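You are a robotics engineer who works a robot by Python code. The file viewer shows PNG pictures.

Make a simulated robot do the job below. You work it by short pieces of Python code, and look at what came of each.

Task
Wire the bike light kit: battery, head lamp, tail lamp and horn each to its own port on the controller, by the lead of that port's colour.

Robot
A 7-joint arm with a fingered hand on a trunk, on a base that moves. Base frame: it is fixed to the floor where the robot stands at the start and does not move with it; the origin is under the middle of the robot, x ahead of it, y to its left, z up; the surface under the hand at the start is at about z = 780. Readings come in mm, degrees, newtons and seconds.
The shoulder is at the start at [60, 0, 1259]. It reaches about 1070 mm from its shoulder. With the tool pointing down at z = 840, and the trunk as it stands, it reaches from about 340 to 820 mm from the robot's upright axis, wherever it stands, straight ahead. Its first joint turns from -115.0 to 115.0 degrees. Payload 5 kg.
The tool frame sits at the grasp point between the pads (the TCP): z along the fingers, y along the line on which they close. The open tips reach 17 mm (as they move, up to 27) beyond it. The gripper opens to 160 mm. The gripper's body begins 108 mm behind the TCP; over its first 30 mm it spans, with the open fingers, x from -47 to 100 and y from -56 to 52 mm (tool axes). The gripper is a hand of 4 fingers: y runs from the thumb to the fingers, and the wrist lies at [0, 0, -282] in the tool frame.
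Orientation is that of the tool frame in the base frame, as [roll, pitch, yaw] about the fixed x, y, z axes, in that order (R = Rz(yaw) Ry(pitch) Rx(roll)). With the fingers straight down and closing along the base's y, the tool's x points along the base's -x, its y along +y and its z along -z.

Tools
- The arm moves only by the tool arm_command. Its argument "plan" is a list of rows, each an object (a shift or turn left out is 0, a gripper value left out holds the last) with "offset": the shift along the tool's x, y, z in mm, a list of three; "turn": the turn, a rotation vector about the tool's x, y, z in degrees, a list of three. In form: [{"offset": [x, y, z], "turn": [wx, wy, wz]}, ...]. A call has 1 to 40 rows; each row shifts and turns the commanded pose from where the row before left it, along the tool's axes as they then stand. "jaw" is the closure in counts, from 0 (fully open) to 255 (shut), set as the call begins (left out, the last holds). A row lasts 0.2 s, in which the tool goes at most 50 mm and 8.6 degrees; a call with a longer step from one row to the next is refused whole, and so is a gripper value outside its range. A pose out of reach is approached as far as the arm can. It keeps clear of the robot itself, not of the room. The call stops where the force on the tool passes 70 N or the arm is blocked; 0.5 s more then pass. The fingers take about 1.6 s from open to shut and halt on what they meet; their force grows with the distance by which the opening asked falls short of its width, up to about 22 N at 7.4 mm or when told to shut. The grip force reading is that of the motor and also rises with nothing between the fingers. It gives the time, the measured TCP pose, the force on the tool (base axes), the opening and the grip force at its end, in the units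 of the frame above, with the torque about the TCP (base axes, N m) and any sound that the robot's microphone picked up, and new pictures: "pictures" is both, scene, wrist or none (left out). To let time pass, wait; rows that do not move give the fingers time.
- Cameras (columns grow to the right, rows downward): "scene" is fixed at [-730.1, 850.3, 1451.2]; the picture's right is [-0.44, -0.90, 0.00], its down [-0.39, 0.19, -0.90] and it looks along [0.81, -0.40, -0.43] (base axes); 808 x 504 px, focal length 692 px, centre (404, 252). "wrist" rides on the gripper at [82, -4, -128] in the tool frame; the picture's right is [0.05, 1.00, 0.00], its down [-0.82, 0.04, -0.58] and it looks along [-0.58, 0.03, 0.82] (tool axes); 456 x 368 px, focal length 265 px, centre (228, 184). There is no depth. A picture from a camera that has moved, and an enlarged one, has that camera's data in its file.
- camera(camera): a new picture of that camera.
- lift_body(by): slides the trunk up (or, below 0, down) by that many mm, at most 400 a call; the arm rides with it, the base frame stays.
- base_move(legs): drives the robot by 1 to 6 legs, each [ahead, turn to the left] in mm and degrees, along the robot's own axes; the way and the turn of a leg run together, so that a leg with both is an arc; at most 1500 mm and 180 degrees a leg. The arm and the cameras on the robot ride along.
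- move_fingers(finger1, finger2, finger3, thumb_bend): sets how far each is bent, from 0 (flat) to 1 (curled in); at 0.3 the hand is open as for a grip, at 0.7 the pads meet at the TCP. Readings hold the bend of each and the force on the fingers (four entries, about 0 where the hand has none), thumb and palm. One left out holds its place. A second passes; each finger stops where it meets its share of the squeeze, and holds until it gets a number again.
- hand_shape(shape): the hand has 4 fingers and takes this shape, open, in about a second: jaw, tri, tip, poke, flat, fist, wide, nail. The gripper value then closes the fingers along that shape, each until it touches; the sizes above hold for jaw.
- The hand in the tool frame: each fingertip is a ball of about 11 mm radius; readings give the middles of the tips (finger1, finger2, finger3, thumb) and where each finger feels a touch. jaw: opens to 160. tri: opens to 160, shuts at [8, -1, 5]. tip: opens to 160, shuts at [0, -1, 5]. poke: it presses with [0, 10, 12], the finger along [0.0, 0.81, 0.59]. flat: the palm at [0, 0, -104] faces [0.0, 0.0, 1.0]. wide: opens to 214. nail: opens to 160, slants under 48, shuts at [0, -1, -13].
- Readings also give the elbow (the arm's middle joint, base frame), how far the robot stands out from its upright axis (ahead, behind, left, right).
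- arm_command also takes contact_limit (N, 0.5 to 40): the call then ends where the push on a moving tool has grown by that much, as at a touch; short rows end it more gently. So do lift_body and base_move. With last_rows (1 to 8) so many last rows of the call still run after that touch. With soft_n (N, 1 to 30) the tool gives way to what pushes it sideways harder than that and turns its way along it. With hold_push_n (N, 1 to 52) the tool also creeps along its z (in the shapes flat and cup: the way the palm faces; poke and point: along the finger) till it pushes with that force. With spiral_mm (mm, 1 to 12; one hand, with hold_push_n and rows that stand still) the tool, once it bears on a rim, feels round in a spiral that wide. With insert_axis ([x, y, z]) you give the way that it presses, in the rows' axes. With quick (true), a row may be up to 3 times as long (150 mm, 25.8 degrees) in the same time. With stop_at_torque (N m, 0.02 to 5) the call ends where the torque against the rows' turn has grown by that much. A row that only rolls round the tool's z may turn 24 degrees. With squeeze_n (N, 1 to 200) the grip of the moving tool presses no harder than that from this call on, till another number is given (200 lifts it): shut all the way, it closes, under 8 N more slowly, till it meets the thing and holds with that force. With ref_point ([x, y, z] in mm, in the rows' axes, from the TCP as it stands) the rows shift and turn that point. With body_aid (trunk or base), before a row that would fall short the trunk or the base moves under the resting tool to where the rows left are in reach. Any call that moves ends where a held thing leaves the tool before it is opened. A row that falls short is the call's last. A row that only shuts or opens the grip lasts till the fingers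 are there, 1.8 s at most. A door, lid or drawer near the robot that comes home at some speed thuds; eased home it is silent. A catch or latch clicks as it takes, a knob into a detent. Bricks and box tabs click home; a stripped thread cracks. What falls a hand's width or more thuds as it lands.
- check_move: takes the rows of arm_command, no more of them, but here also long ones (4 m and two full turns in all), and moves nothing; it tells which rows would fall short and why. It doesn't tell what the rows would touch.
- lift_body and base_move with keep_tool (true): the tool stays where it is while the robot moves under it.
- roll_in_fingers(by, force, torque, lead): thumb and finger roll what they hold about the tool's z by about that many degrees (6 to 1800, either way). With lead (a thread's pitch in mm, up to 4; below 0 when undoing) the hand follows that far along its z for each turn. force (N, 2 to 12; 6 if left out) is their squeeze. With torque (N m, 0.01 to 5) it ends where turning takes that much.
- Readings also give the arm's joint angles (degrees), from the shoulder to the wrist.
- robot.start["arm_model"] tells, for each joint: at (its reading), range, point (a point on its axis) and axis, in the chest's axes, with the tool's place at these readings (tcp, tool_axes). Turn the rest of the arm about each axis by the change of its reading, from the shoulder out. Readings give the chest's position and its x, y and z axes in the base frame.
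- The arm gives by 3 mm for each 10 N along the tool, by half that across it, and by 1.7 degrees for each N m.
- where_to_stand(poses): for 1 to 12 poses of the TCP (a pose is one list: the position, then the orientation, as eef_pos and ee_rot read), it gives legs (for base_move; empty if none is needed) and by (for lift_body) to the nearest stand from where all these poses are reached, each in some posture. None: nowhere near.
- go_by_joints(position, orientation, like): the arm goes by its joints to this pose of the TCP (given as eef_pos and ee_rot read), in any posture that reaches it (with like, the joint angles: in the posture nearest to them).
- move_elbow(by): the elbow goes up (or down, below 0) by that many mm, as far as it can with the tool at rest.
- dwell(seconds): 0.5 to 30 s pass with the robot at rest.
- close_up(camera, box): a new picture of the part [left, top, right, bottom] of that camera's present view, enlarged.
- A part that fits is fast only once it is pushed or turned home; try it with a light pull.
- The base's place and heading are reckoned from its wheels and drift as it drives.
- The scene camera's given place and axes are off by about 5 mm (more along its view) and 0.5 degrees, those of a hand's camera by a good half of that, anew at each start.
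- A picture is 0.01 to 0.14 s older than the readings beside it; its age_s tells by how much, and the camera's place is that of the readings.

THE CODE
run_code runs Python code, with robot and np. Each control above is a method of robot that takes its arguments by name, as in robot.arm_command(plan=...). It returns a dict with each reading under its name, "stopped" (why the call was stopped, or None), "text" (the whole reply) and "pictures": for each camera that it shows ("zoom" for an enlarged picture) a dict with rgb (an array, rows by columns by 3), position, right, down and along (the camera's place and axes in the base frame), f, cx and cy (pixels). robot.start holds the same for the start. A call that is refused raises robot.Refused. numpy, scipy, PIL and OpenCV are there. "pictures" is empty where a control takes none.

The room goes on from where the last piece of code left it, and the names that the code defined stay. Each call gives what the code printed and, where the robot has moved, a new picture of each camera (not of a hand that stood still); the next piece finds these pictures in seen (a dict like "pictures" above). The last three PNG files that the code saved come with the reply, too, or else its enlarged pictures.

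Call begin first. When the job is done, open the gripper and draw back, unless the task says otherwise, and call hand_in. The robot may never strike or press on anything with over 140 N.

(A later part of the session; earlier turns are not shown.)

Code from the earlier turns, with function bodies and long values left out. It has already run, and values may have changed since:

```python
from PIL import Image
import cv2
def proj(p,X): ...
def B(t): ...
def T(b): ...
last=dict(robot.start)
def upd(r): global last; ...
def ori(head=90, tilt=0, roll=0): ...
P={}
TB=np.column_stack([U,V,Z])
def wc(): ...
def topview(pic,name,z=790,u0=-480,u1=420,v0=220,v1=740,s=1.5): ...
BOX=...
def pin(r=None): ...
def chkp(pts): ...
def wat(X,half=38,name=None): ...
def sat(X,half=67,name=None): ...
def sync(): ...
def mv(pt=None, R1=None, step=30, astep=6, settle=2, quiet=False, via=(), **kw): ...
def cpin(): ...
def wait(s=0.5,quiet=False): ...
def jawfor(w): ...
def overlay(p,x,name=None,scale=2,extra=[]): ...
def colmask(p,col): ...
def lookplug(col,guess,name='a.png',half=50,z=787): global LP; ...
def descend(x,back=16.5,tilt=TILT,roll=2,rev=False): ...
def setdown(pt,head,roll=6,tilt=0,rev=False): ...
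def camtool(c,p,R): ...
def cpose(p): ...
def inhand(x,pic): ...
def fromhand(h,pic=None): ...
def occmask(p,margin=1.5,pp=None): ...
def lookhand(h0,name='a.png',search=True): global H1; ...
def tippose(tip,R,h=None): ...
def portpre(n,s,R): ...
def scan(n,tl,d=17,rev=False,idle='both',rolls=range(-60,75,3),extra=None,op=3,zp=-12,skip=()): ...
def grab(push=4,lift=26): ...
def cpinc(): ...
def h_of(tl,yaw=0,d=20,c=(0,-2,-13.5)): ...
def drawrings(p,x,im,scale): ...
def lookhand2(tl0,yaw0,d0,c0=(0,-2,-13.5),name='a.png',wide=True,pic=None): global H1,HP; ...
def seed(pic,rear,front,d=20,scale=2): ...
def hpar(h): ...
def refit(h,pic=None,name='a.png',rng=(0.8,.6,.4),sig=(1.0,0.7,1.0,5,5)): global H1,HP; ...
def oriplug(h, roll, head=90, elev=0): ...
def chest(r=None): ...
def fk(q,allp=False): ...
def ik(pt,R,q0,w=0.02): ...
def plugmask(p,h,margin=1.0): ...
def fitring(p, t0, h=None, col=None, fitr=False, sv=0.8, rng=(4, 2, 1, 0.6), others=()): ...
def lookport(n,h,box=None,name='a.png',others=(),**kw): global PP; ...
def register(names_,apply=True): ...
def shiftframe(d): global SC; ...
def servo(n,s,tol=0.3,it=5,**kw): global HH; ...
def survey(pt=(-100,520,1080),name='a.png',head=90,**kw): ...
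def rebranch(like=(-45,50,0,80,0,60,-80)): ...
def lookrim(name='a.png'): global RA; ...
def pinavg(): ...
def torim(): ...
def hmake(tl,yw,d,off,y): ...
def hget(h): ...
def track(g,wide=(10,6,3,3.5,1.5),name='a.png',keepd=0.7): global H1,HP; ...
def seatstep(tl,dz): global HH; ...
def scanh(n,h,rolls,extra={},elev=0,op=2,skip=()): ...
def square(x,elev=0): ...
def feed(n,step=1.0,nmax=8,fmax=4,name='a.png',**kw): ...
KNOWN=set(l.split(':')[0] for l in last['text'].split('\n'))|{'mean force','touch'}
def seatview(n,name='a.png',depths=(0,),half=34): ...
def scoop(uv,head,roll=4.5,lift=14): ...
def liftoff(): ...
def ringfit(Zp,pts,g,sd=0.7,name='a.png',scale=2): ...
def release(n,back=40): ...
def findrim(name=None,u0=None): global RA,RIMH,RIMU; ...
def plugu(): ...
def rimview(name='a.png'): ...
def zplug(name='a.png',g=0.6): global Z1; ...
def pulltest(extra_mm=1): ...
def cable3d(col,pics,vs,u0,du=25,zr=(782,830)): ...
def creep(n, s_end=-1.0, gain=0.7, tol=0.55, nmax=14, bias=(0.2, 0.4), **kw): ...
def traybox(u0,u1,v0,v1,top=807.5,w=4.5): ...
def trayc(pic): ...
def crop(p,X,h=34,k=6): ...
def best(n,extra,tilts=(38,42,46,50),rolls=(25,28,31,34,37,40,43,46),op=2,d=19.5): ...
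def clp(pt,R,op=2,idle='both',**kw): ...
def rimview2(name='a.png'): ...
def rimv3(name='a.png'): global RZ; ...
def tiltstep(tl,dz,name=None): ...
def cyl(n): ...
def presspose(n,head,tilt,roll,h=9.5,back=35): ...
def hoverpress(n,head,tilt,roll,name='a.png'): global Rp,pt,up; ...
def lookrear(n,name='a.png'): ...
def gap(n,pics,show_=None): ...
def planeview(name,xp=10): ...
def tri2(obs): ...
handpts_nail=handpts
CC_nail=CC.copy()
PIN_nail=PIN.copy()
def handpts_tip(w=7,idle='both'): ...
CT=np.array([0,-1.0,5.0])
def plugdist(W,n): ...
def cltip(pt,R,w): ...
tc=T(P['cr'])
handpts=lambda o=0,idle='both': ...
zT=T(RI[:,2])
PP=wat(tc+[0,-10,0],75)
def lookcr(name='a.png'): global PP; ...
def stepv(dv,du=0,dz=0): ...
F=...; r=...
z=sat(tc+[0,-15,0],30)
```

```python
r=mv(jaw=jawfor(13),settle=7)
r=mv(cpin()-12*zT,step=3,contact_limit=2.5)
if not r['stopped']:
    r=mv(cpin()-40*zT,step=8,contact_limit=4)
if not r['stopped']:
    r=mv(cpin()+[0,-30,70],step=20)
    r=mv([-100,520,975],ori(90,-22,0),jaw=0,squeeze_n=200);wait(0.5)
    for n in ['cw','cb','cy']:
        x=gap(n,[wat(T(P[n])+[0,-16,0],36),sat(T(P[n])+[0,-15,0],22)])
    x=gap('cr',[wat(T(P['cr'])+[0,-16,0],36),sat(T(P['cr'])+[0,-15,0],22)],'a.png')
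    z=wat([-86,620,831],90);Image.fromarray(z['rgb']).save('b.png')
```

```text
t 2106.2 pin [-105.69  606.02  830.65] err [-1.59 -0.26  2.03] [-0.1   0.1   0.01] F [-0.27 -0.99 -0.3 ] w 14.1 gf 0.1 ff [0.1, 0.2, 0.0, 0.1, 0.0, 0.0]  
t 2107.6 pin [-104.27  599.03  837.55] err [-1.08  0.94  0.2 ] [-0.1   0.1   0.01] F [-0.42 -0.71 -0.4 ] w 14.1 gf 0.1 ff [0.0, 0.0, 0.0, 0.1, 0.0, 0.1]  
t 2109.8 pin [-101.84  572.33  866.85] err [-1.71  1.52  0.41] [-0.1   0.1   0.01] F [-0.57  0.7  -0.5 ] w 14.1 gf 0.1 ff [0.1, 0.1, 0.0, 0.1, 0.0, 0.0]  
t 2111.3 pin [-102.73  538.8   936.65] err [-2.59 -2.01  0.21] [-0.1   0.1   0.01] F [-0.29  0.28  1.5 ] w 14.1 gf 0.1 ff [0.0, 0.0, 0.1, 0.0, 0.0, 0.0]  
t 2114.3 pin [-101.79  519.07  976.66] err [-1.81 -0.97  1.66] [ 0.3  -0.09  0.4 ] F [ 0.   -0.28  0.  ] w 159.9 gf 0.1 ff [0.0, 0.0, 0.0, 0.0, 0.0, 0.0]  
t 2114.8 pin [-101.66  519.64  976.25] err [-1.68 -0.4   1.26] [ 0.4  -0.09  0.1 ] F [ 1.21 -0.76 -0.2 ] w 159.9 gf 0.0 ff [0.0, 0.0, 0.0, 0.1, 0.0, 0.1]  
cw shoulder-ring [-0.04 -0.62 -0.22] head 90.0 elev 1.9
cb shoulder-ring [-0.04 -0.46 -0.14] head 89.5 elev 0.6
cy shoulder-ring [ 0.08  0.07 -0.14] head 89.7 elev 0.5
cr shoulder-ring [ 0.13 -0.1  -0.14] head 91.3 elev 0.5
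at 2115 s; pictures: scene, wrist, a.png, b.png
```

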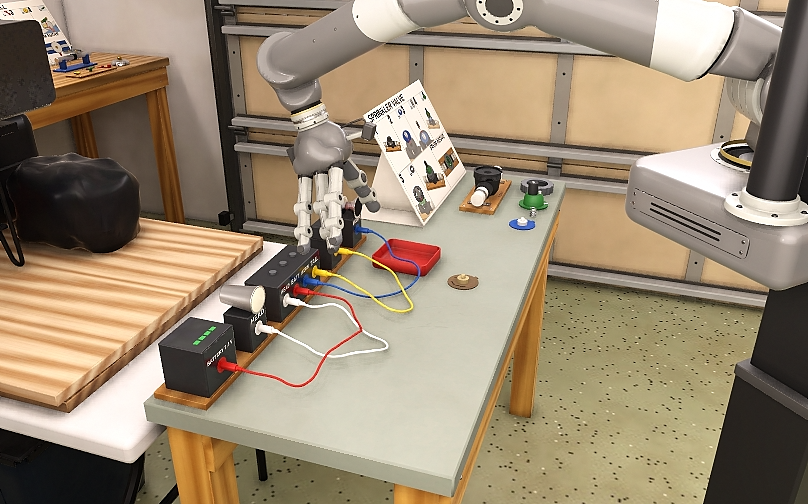

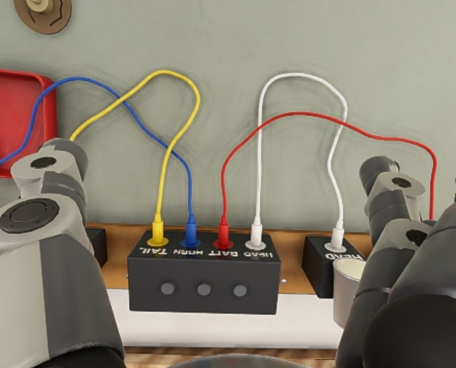

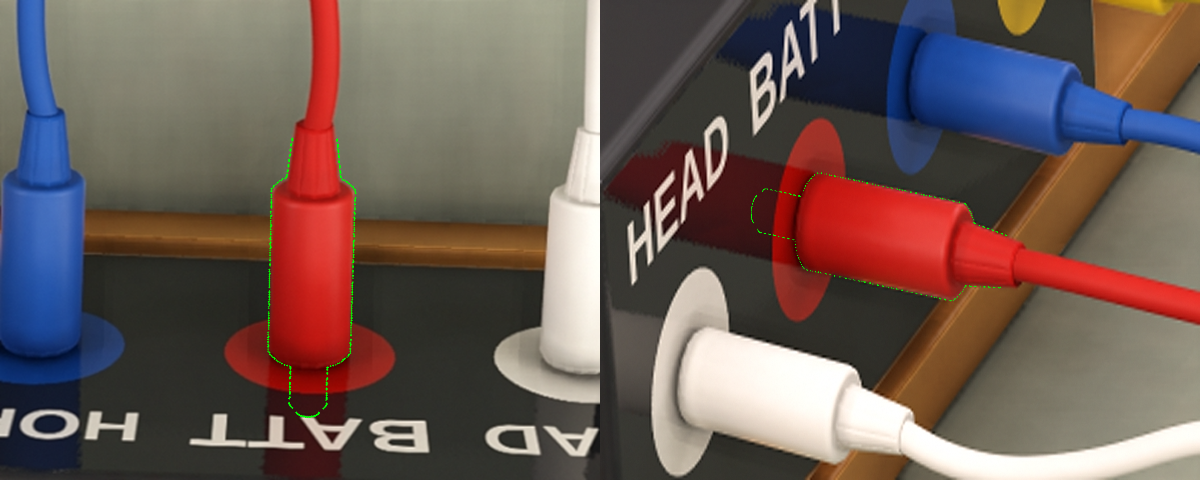

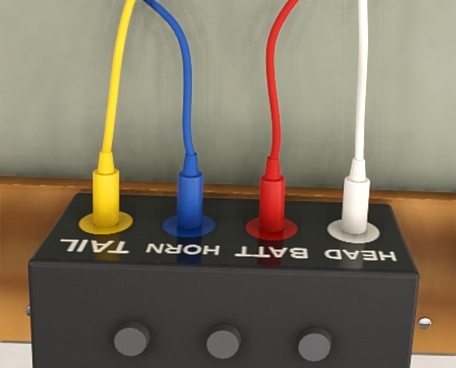

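```python
def cltip2(n,pt,R,w):
    pts,rs,nm=handpts_tip(w);nm=np.array(nm);W=((pts-CT)@R.T)@TB+np.array(pt);out=[]
    for m in P:
        if m==n:continue
        d=plugdist(W,m)-rs;i=d.argmin();out.append((round(float(d[i]),1),m,str(nm[i])))
    for k,b in BOX.items():
        lo=np.array(b[0::2],float);hi=np.array(b[1::2],float);q=np.maximum(lo-W,W-hi)
        d=np.linalg.norm(np.maximum(q,0),axis=1)+np.minimum(q.max(1),0)-rs;i=d.argmin();out.append((round(float(d[i]),1),k,str(nm[i])))
    return sorted(out)[:4]
for n in('cw','cb'):
    for tl in(40,45):
        for ro in(0,6,12):
            print(n,tl,ro,cltip2(n,T(P[n])+[0,-33.5,0],ori(90,tl,ro),15))
r=mv([-290,520,975],ori(90,-22,0));wait(0.5)
x=gap('dr',[wat(T(P['dr'])+[0,-16,0],36),sat(T(P['dr'])+[0,-15,0],22)],'a.png')
x=gap('dw',[wat(T(P['dw'])+[0,-16,0],36),sat(T(P['dw'])+[0,-15,0],22)],'b.png')
```

```text
cw 40 0 [(-2.8, 'dw', 'f1'), (-0.6, 'lamp4', 'f3'), (-0.4, 'hbox', 'f3'), (1.0, 'lamp3', 'f3')]
cw 40 6 [(-6.4, 'dw', 'f1'), (-5.4, 'lamp4', 'f3'), (-5.0, 'lamp3', 'f3'), (-2.6, 'lamp2', 'f3')]
cw 40 12 [(-10.3, 'dw', 'f1'), (-5.4, 'lamp2', 'f3'), (-5.4, 'lamp3', 'f3'), (-5.0, 'lamp1', 'f3')]
cw 45 0 [(-1.9, 'dw', 'f1'), (-0.3, 'lamp4', 'f3'), (1.4, 'hbox', 'f3'), (1.5, 'lamp3', 'f3')]
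cw 45 6 [(-5.1, 'dw', 'f1'), (-3.6, 'lamp3', 'f3'), (-3.6, 'lamp4', 'f3'), (-2.4, 'lamp2', 'f3')]
cw 45 12 [(-11.0, 'dw', 'f1'), (-3.6, 'lamp1', 'f3'), (-3.6, 'lamp2', 'f3'), (-3.6, 'lamp3', 'f3')]
cb 40 0 [(-1.3, 'cw', 'f1'), (-0.7, 'cr', 'f2'), (-0.2, 'ctl', 'f3'), (4.2, 'cy', 'th')]
cb 40 6 [(-2.4, 'cw', 'f1'), (-0.2, 'ctl', 'f3'), (1.9, 'cr', 'f2'), (2.7, 'cy', 'th')]
cb 40 12 [(-0.2, 'ctl', 'f3'), (0.3, 'cy', 'th'), (0.6, 'cw', 'f1'), (4.4, 'cr', 'f2')]
cb 45 0 [(-1.3, 'cr', 'f2'), (-0.5, 'cw', 'f1'), (1.6, 'ctl', 'f3'), (4.1, 'cy', 'th')]
cb 45 6 [(-2.8, 'cw', 'f1'), (1.6, 'cr', 'f2'), (1.6, 'ctl', 'f3'), (2.3, 'cy', 'th')]
cb 45 12 [(-0.6, 'cw', 'f1'), (-0.3, 'cy', 'th'), (1.6, 'ctl', 'f3'), (4.1, 'cr', 'f2')]
t 2116.8 pin [-289.74  518.04  972.85] err [ 0.24 -2.   -2.14] [ 0.4  -0.19  0.13] F [-0.21 -0.07 -0.2 ] w 159.9 gf 0.0 ff [0.0, 0.0, 0.0, 0.0, 0.1, 0.0]  
t 2117.3 pin [-290.17  518.03  972.75] err [-0.18 -2.   -2.24] [ 0.4  -0.09  0.1 ] F [ 1.35 -0.2  -0.3 ] w 159.9 gf 0.0 ff [0.1, 0.0, 0.0, 0.0, 0.0, 0.0]  
dr shoulder-ring [ 0.01 -0.   -0.02] head 89.9 elev 1.4
dw shoulder-ring [-0.05 -0.11 -0.02] head 88.8 elev -0.1
at 2117 s; pictures: scene, wrist, a.png, b.png
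```

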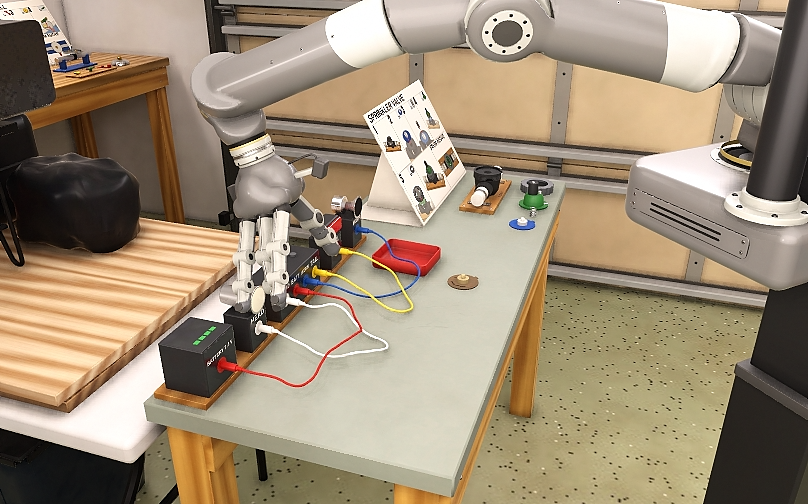

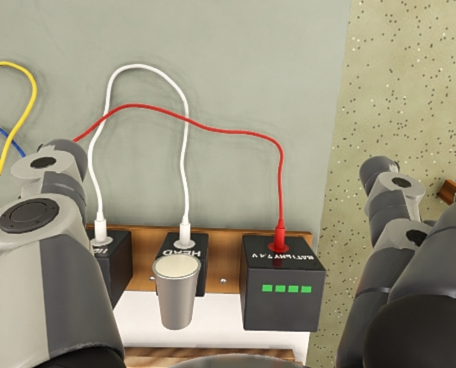

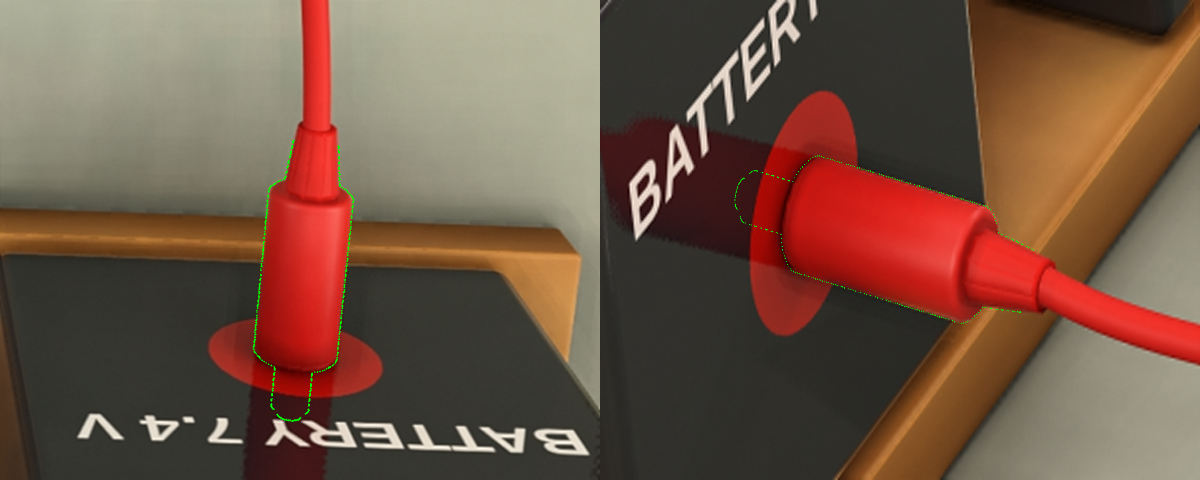

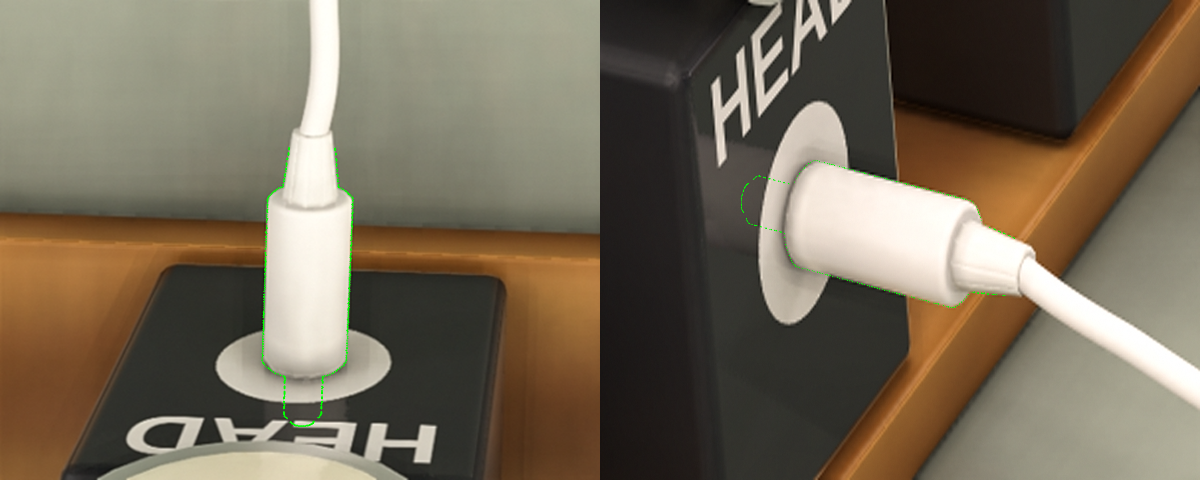

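```python
r=mv([120,500,1000],ori(90,-22,0))
CC=CC_nail.copy();PIN=PIN_nail.copy();handpts=handpts_nail
r=upd(robot.hand_shape(shape='nail'));sync()
r=mv([190,510,990],ori(90,-22,0),jaw=0);wait(0.5)
x=gap('db',[wat(T(P['db'])+[0,-16,0],36),sat(T(P['db'])+[0,-15,0],22)],'b.png')
A=wc();topview(A,'a.png',z=807,u0=20,u1=320,v0=380,v1=660,s=3)
```

```text
t 2120.6 pin [ 120.11  498.92 1000.95] err [ 0.11 -1.11  0.96] [0.3  0.09 0.22] F [-0.    0.42  1.3 ] w 159.9 gf 0.0 ff [0.0, 0.1, 0.0, 0.0, 0.0, 0.0]  
t 2123.3 pin [189.27 509.19 986.92] err [-0.82 -0.8  -3.07] [ 0.    0.37 -0.19] F [-0.28 -0.   -0.4 ] w 159.9 gf 0.0 ff [0.0, 0.0, 0.0, 0.0, 0.0, 0.1]  
t 2123.8 pin [188.9  509.24 987.23] err [-1.18 -0.74 -2.77] [ 0.1   0.28 -0.15] F [ 0.64 -0.2   0.1 ] w 159.9 gf 0.1 ff [0.1, 0.1, 0.1, 0.1, 0.0, 0.1]  
db shoulder-ring [ 0.03 -0.93 -0.11] head 88.8 elev 0.1
at 2124 s; pictures: scene, wrist, b.png, a.png
```

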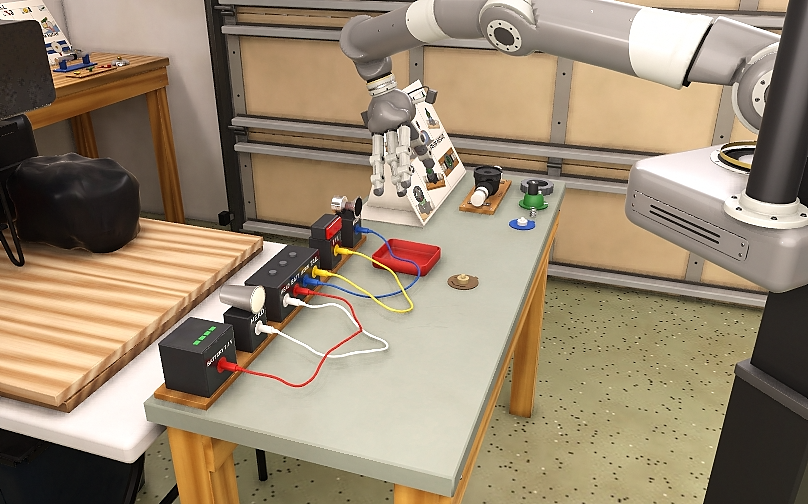

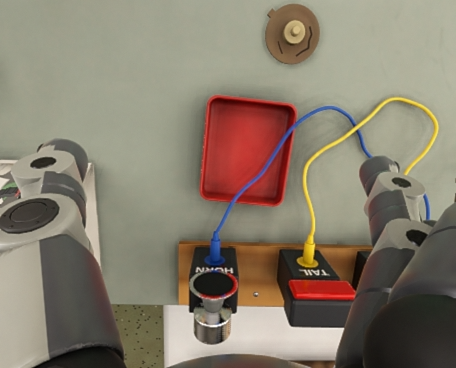

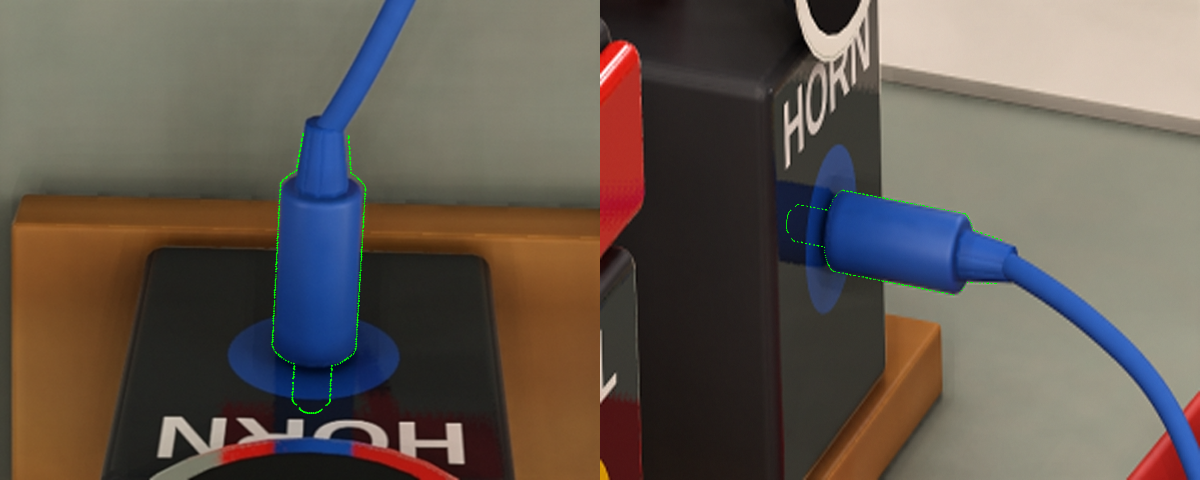

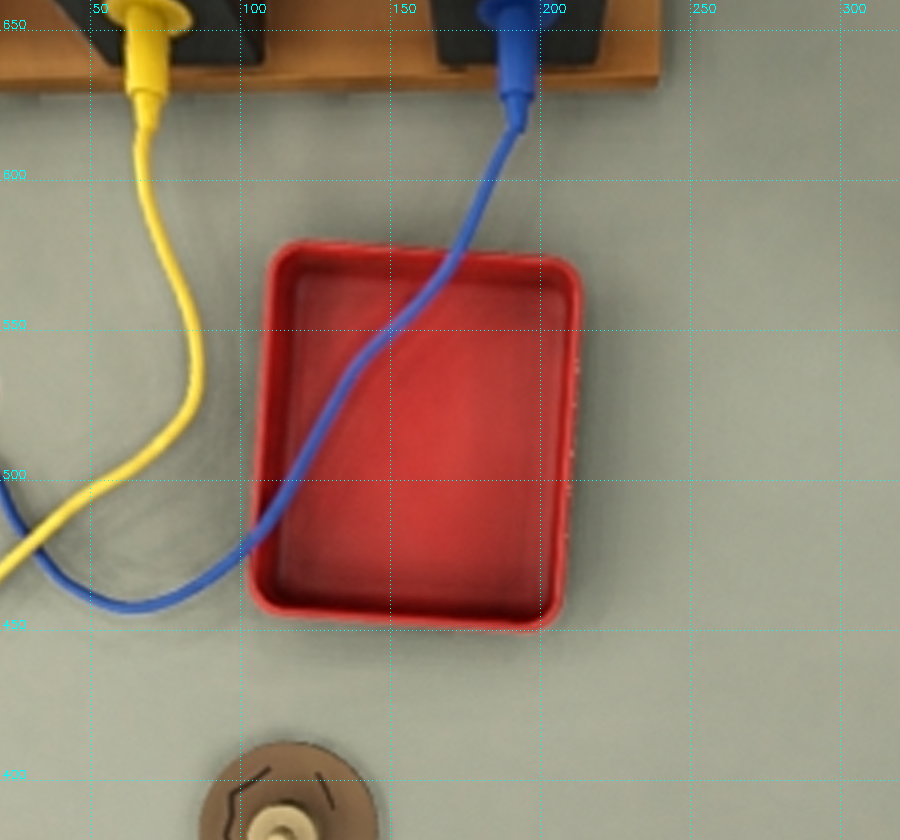

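```python
BOX['tray']=[103,215,450,581,780,807.5]
tb=T(P['db'])
for tl in(35,40,45,50):
    for ro in(12,18,24,30):
        print(tl,ro,cltip2('db',tb+[0,-34,0],ori(90,tl,ro),15))
```

```text
35 12 [(-2.5, 'tail', 'f3'), (1.4, 'dy', 'f1'), (18.0, 'tray', 'f1'), (22.2, 'hornb', 'f2')]
35 18 [(-2.5, 'tail', 'f3'), (9.8, 'dy', 'f1'), (19.2, 'tray', 'th'), (22.2, 'hornb', 'f2')]
35 24 [(-2.5, 'tail', 'f3'), (17.7, 'tray', 'th'), (18.3, 'dy', 'f1'), (22.2, 'hornb', 'f2')]
35 30 [(-1.2, 'tail', 'f3'), (16.1, 'tray', 'th'), (22.2, 'hornb', 'f2'), (23.8, 'horn1', 'f3')]
40 12 [(-1.3, 'dy', 'f1'), (-0.8, 'tail', 'f3'), (16.1, 'tray', 'f1'), (22.2, 'hornb', 'f2')]
40 18 [(-0.8, 'tail', 'f3'), (8.0, 'dy', 'f1'), (18.8, 'tray', 'th'), (22.2, 'hornb', 'f2')]
40 24 [(-0.8, 'tail', 'f3'), (16.2, 'dy', 'f1'), (17.1, 'tray', 'th'), (22.2, 'hornb', 'f2')]
40 30 [(0.8, 'tail', 'f3'), (15.2, 'tray', 'th'), (22.2, 'hornb', 'f2'), (25.4, 'horn4', 'f2')]
45 12 [(-3.9, 'dy', 'f1'), (1.0, 'tail', 'f3'), (14.6, 'tray', 'f1'), (22.1, 'hornb', 'f2')]
45 18 [(1.0, 'tail', 'f3'), (6.5, 'dy', 'f1'), (18.2, 'tray', 'th'), (22.1, 'hornb', 'f2')]
45 24 [(1.0, 'tail', 'f3'), (14.4, 'dy', 'f1'), (16.2, 'tray', 'th'), (22.1, 'hornb', 'f2')]
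45 30 [(3.1, 'tail', 'f3'), (14.2, 'tray', 'th'), (22.1, 'hornb', 'f2'), (23.8, 'dy', 'f1')]
50 12 [(-6.3, 'dy', 'f1'), (2.9, 'tail', 'f3'), (13.3, 'tray', 'f1'), (22.0, 'hornb', 'f2')]
50 18 [(2.9, 'tail', 'f3'), (5.1, 'dy', 'f1'), (17.3, 'tray', 'th'), (22.0, 'hornb', 'f2')]
50 24 [(3.0, 'tail', 'f3'), (12.6, 'dy', 'f1'), (15.2, 'tray', 'th'), (22.0, 'hornb', 'f2')]
50 30 [(5.6, 'tail', 'f3'), (13.0, 'tray', 'th'), (22.0, 'dy', 'f1'), (22.0, 'hornb', 'f2')]
at 2124 s; pictures: none, as the robot has not moved
```

```python
CC=CT.copy();PIN=CT.copy();handpts=lambda o=0,idle='both':handpts_tip(14,idle)
r=upd(robot.hand_shape(shape='tip'));sync()
RI=ori(93,46,24);zT=T(RI[:,2]);a_=RI.T@B([0,1,0]);HH=(CT+33.5*a_,a_)
tc=T(P['db']);goal=tc+[0,-34.4,0]
for s in(-3,0,10,35,70):print(s,cltip2('db',goal-s*zT,RI,15))
rr=chkp([([210,500,960],RI),(goal-70*zT,RI),(goal+[0,8,0],RI)])
print(last['joint angles'])
```

```text
-3 [(3.8, 'tail', 'f3'), (12.8, 'dy', 'f1'), (16.3, 'tray', 'th'), (19.9, 'hornb', 'th')]
0 [(5.9, 'tail', 'f3'), (14.8, 'dy', 'f1'), (16.6, 'tray', 'th'), (22.0, 'hornb', 'th')]
10 [(13.1, 'tail', 'f3'), (17.9, 'tray', 'th'), (22.5, 'dy', 'f1'), (29.1, 'hornb', 'th')]
35 [(28.8, 'tray', 'th'), (35.3, 'tail', 'f3'), (44.0, 'horn4', 'f2'), (44.1, 'horn3', 'f2')]
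70 [(53.1, 'tray', 'th'), (68.4, 'horn2', 'f3'), (68.6, 'horn0', 'f2'), (68.6, 'horn1', 'f2')]
5 every row is in reach

[-33.4, 75.7, -35.5, 38.7, -119.2, -111.3, 94.7]
at 2125 s; pictures: scene, wrist
```

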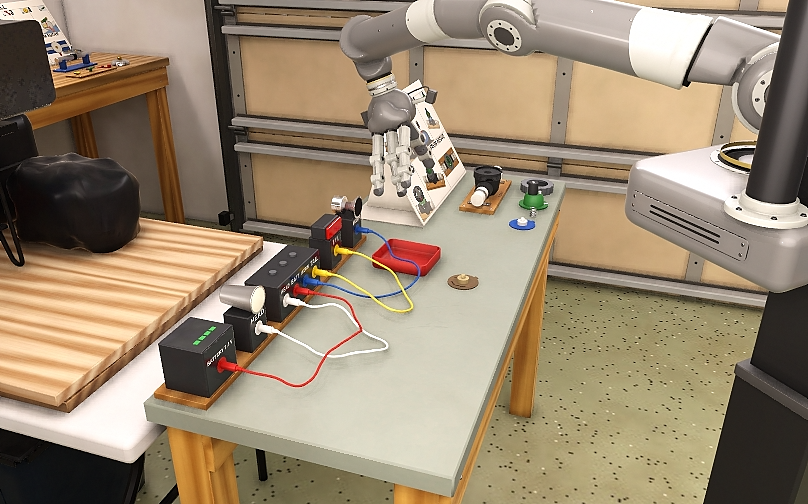

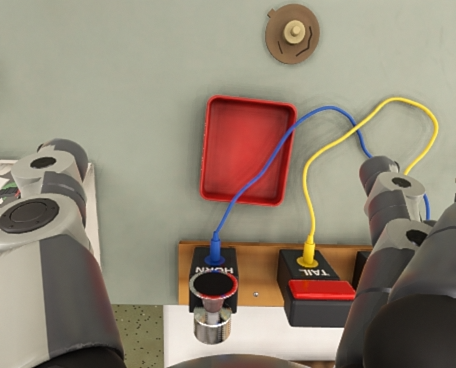

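```python
r=mv([205,500,970],RI,jaw=jawfor(15))
r=mv(goal-70*zT,step=20)
r=mv(goal-30*zT,step=6,contact_limit=3);wait(0.5)
def lookcr(name='a.png',t0=(0,0,0.5)):
    global PP
    PP=wat(tc+[0,-18,0],42)
    t,q,e=fitring(PP,tc+t0,None,others=(),sv=1.5)
    x=fromhand(HH,PP);im=overlay(PP,x)
    for a in q[::3]*2:cv2.circle(im,(int(a[0]),int(a[1])),1,(0,255,255),-1)
    for a in e*2:cv2.circle(im,(int(a[0]),int(a[1])),1,(255,0,0),-1)
    p,R=cpose(PP)
    a=proj(PP,p+R@CT)*2;cv2.drawMarker(im,(int(a[0]),int(a[1])),(255,0,255),cv2.MARKER_CROSS,14,1)
    if name:Image.fromarray(im).save(name)
    print('ring',t,len(e),'virt',x,'ring-virt',t[:3]-x[:3]);return t[:3]-x[:3]
e=lookcr();print(e-30*zT)
# the offset that was right on the red plug, in tool axes
Rr=oriplug(hmake(43,0,33.5,0,-1.0),6);want=T(RI@(Rr.T@B([-2.9,1.5,1.4])));print('want',want)
z=sat(tc+[0,-25,10],60);Image.fromarray(z['rgb']).save('b.png')
```

```text
t 2128.4 pin [204.12 501.28 972.02] err [-0.9   1.29  2.02] [-0.01 -0.36  0.1 ] F [-0.7  -0.29 -1.1 ] w 18.4 gf 4.5 ff [0.0, 0.0, 0.0, 0.0, 0.0, 0.0]  
t 2130.2 pin [214.76 558.53 879.31] err [-1.96  2.31  2.56] [-0.21 -0.05 -0.1 ] F [-0.56 -0.29 -0.4 ] w 15.8 gf 0.0 ff [0.0, 0.1, 0.0, 0.1, 0.0, 0.0]  
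t 2132.5 pin [204.72 585.58 852.41] err [0.76 1.21 1.05] [-0.17 -0.23 -0.33] F [-0.07  0.21 -0.7 ] w 15.8 gf 0.1 ff [0.1, 0.0, 0.0, 0.1, 0.1, 0.0]  
t 2133.0 pin [204.79 585.51 852.41] err [0.83 1.14 1.05] [-0.17 -0.23 -0.33] F [0.14 0.   0.4 ] w 15.8 gf 0.0 ff [0.0, 0.0, 0.0, 0.0, 0.0, 0.0]  
ring [192.24 642.72 831.96  12.68] 94 virt [203.89 619.73 853.68  89.74  -0.14] ring-virt [-11.65  22.99 -21.72]
[-2.06  1.88 -2.68]
want [-2.37  1.32  2.3 ]
at 2133 s; pictures: scene, wrist, a.png, b.png
```

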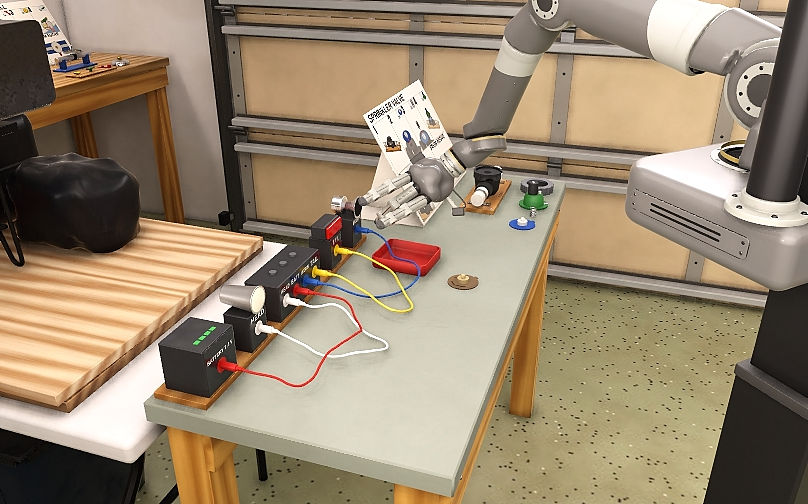

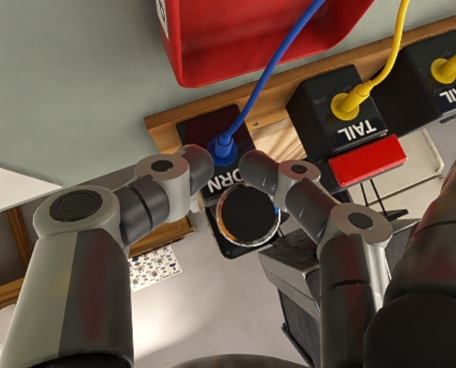

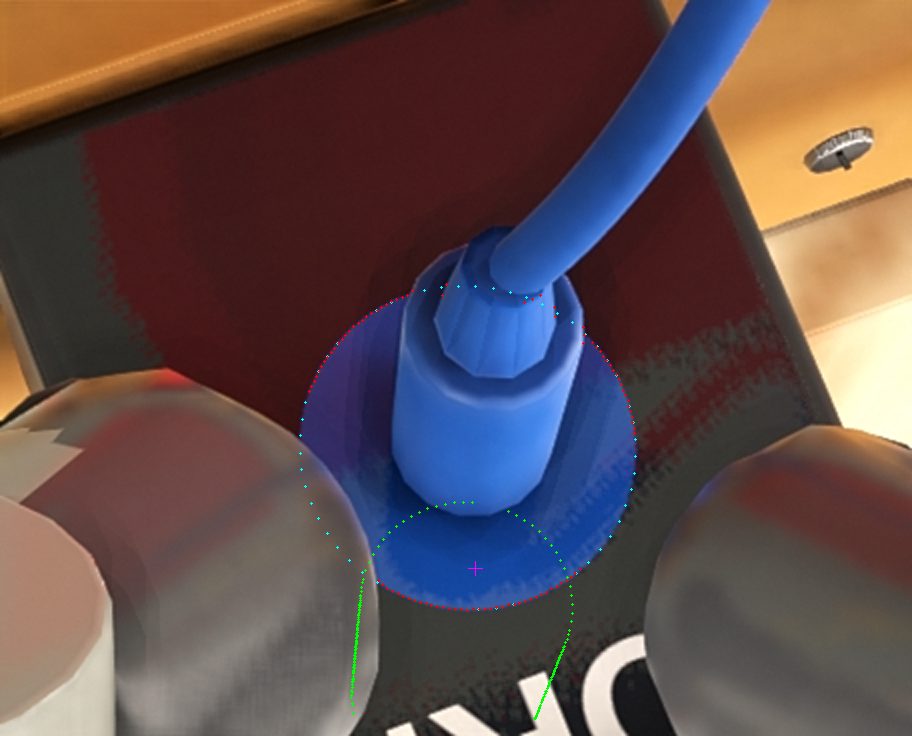

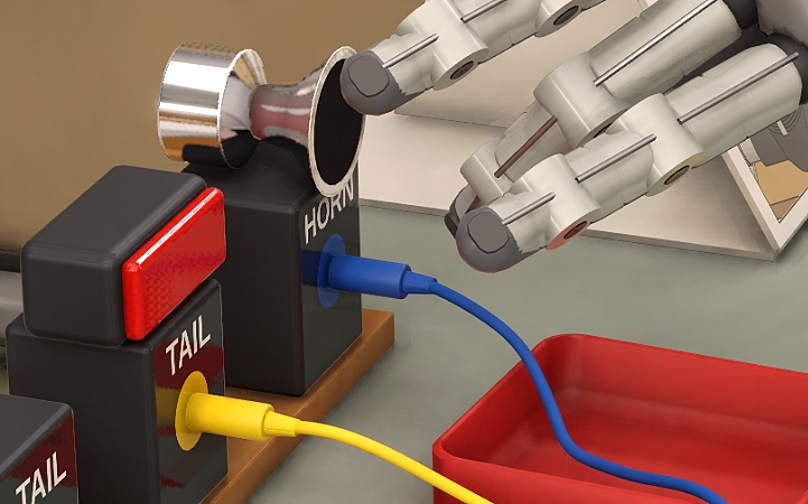

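```python
want=T(RI@(Rr.T@B([-1.75,1.5,1.4])))+[0.7,0,0];print(want)
goal2=goal+(e-30*zT-want)*0.9
r=mv(goal2-10*zT,step=3,contact_limit=2);wait(0.5)
e=lookcr(t0=(-1.5,1,0.5));print(e-10*zT-want)
z=sat(tc+[0,-25,10],60);Image.fromarray(z['rgb']).save('b.png')
```

```text
[-0.57  1.37  1.94]
t 2135.2 pin [197.55 600.42 835.61] err [1.32 1.51 1.1 ] [-0.17 -0.23 -0.33] F [-0.01  0.85 -0.6 ] w 15.8 gf 0.1 ff [0.1, 0.0, 0.1, 0.1, 0.0, 0.0]  
t 2135.7 pin [197.69 600.42 835.61] err [1.46 1.52 1.1 ] [-0.17 -0.23 -0.33] F [ 0.14 -0.28  0.5 ] w 15.8 gf 0.0 ff [0.1, 0.0, 0.0, 0.1, 0.0, 0.1]  
ring [191.93 643.14 831.81  12.68] 62 virt [196.49 636.17 836.53  89.78  -0.16] ring-virt [-4.56  6.97 -4.72]
[-0.79 -1.44 -0.32]
at 2136 s; pictures: scene, wrist, a.png, b.png
```

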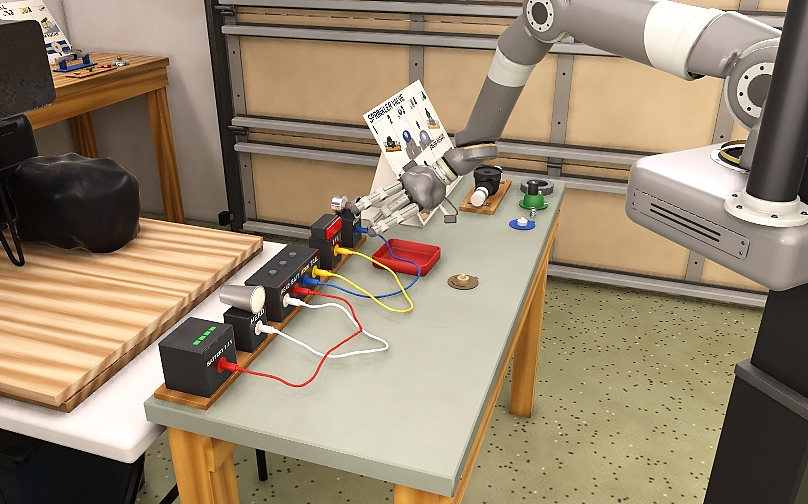

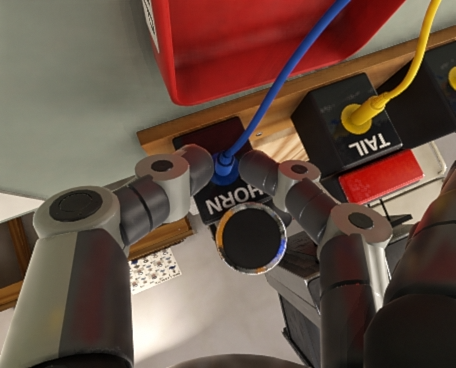

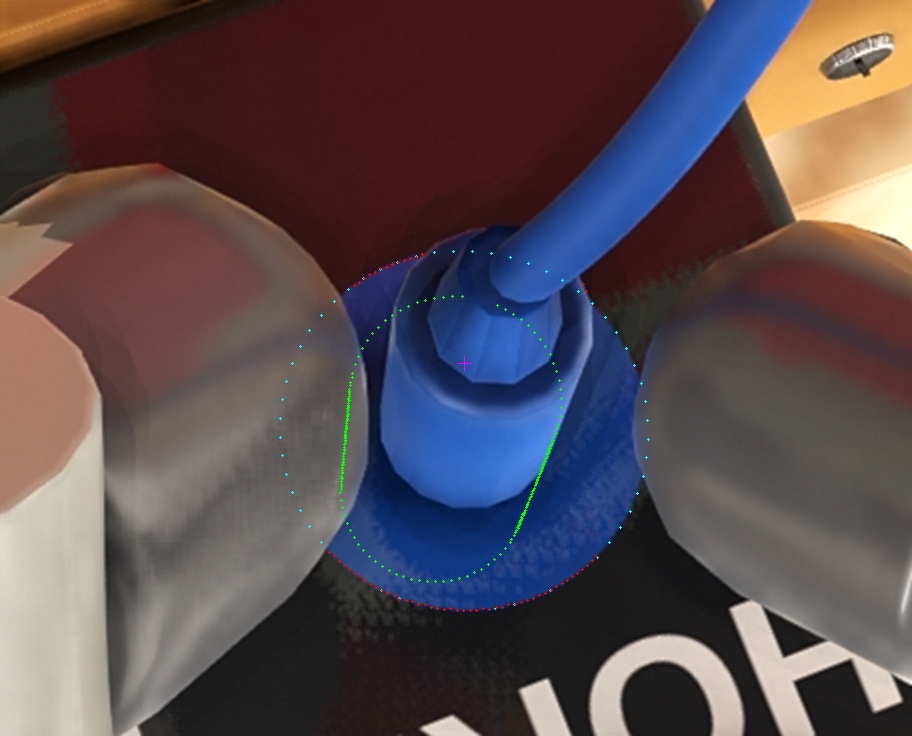

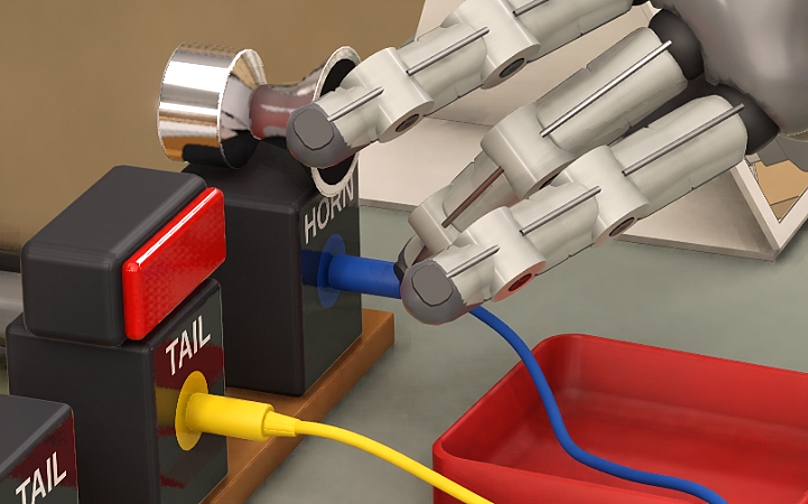

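```python
goal2=goal2+[-0.3,-1.0,-0.4]
r=mv(goal2,step=2,contact_limit=2);wait(0.5)
e=lookcr(t0=(-2,2,0.5));print(e-want)
z=sat(tc+[0,-25,10],60);Image.fromarray(z['rgb']).save('b.png')
```

```text
t 2137.3 pin [192.51 605.87 827.71] err [-0.2   0.94 -0.05] [-0.14 -0.15 -0.07] F [-0.07 -0.07  0.  ] w 15.8 gf 0.0 ff [0.0, 0.0, 0.0, 0.1, 0.0, 0.0]  
t 2137.8 pin [192.68 605.88 827.8 ] err [-0.06  0.94  0.05] [-0.2 -0.3 -0.4] F [0.78 0.22 0.4 ] w 15.8 gf 0.1 ff [0.1, 0.1, 0.1, 0.0, 0.0, 0.0]  
ring [193.45 642.9  831.06  12.69] 83 virt [194.38 640.44 828.61  89.82  -0.17] ring-virt [-0.94  2.46  2.45]
[-0.36  1.09  0.51]
at 2138 s; pictures: scene, wrist, a.png, b.png
```

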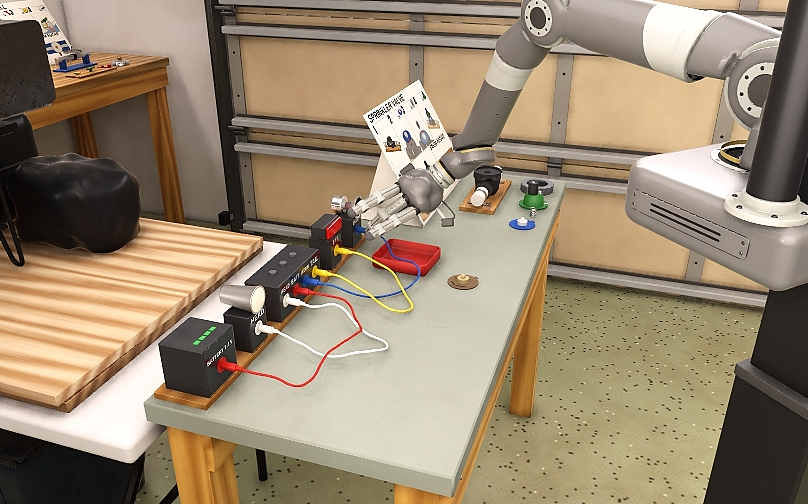

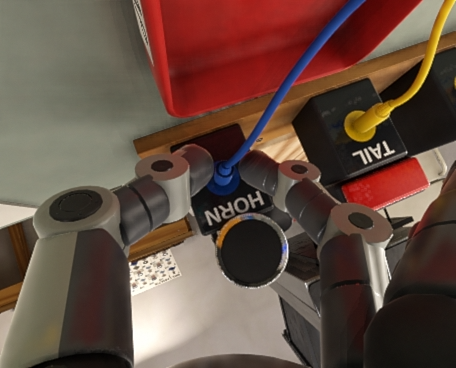

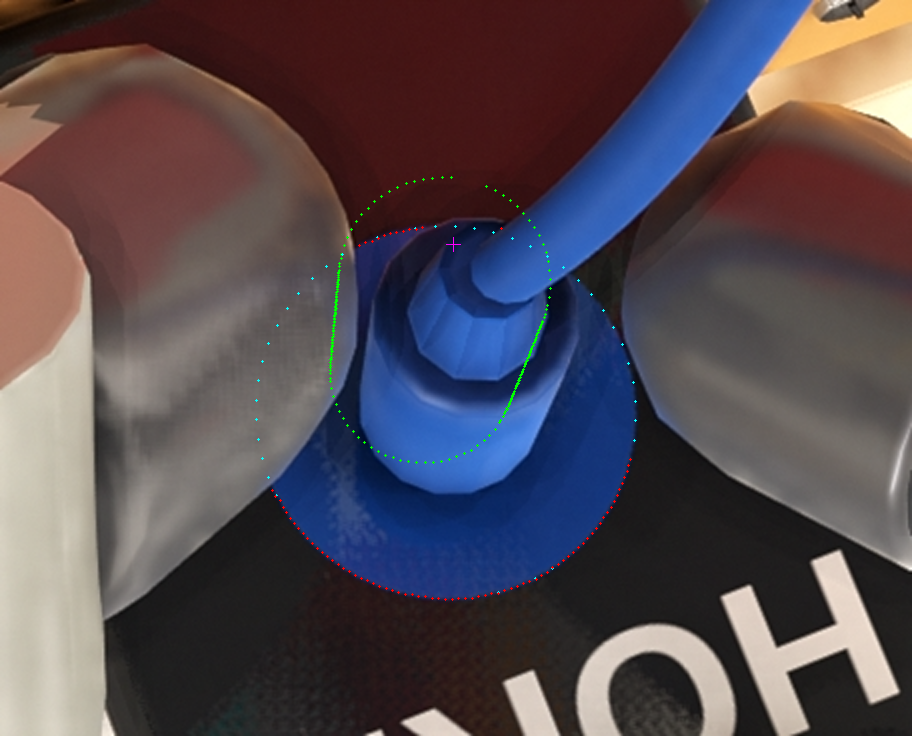

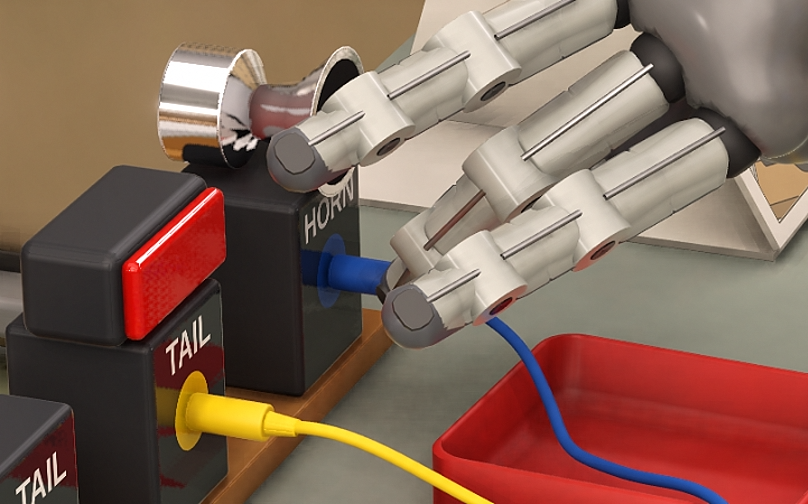

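```python
r=mv(cpin()+[0,0.8,0],step=0.5)
r=mv(jaw=255,squeeze_n=5,settle=9);print(T(r['mean force']),r['fingertips'])
ok=np.linalg.norm(r['mean force'])<2.5 and r['finger forces'][1]>2.5 and r['finger forces'][4]>2.5
if ok:
    r=mv(squeeze_n=15,settle=5);print(T(r['mean force']),r['fingertips'])
    e=lookcr(t0=(-1,3,0.5))
    for i in range(5):
        F,r,ex=stepv(1.0)
        if abs(F[1])>7 or np.hypot(F[0],F[2])>3.0 or r['stopped'] or ex:break
e=lookcr(t0=(-1,3,0.5))
z=sat(tc+[0,-25,10],60);Image.fromarray(z['rgb']).save('b.png')
```

```text
t 2138.9 pin [193.95 606.88 829.2 ] err [1.2  1.14 1.45] [-0.2 -0.3 -0.4] F [ 0.29 -0.56  0.  ] w 15.8 gf 0.1 ff [0.1, 0.0, 0.1, 0.0, 0.0, 0.1]  
t 2141.9 pin [193.81 606.74 829.3 ] err [1.06 1.   1.55] [-0.2 -0.3 -0.4] F [-0.99  0.27 -0.5 ] w 0.9 gf 5.3 ff [0.1, 4.6, 0.1, 0.1, 4.1, 0.0]  {'touch': [None, [0.1, 3.1, 7.4], None, [-0.1, -2.5, 7.5]]}
[-0.34 -0.78  0.08] [[30.3, 104.7, 0.6], [0.2, 10.9, 6.1], [-30.3, 100.1, 1.4], [0.5, -14.7, 4.2]]
t 2143.6 pin [193.81 606.74 829.3 ] err [1.06 1.   1.55] [-0.2 -0.3 -0.4] F [-0.71 -0.15  1.  ] w 0.5 gf 14.7 ff [0.0, 8.9, 0.0, 0.0, 8.3, 0.0]  {'touch': [None, [0.1, 2.4, 8.0], None, [0.9, -3.1, 6.6]]}
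[-0.19 -0.78  0.1 ] [[30.4, 98.8, 3.1], [0.7, 9.7, 5.8], [-29.9, 94.0, 5.2], [0.1, -13.3, 4.2]]
ring [193.51 643.07 832.04  12.69] 52 virt [194.7  641.4  830.33  89.79  -0.12] ring-virt [-1.2   1.67  1.71]
[194.42 606.95 829.2 ] F [-0.65 -2.85  0.42] ff [0.1, 9.5, 0.0, 0.0, 8.3, 0.0] [None, [-0.5, 3.0, 8.5], None, [-0.1, -3.2, 7.7]] [0.7, 9.7, 5.8] [0.1, -13.3, 4.2] []
[192.8  607.14 830.39] F [-0.18 -3.78  0.29] ff [0.0, 9.0, 0.0, 0.0, 8.9, 0.0] [None, [-0.3, 3.3, 7.9], None, [-0.3, -4.4, 6.9]] [0.7, 9.7, 5.8] [0.1, -13.3, 4.2] []
[194.91 607.03 827.8 ] F [-0.51 -4.63  0.07] ff [0.0, 9.7, 0.0, 0.0, 8.7, 0.1] [None, [-0.1, 3.0, 8.4], None, [0.8, -2.6, 7.1]] [0.7, 9.7, 5.8] [0.1, -13.3, 4.2] []
[194.91 607.03 827.8 ] F [-0.04 -4.59  0.5 ] ff [0.0, 9.7, 0.0, 0.1, 8.5, 0.0] [None, [-0.7, 2.8, 8.1], None, [0.1, -3.0, 6.8]] [0.7, 9.7, 5.8] [0.1, -13.3, 4.2] []
[195.26 607.24 828.3 ] F [-0.18 -6.56 -0.05] ff [0.0, 9.8, 0.1, 0.1, 8.9, 0.0] [None, [-0.5, 3.3, 8.0], None, [0.2, -2.5, 7.2]] [0.7, 9.7, 5.8] [0.1, -13.3, 4.2] []
ring [192.17 643.01 831.79  12.69] 51 virt [194.03 641.43 830.11  89.77  -0.33] ring-virt [-1.87  1.58  1.68]
at 2150 s; pictures: scene, wrist, a.png, b.png
```

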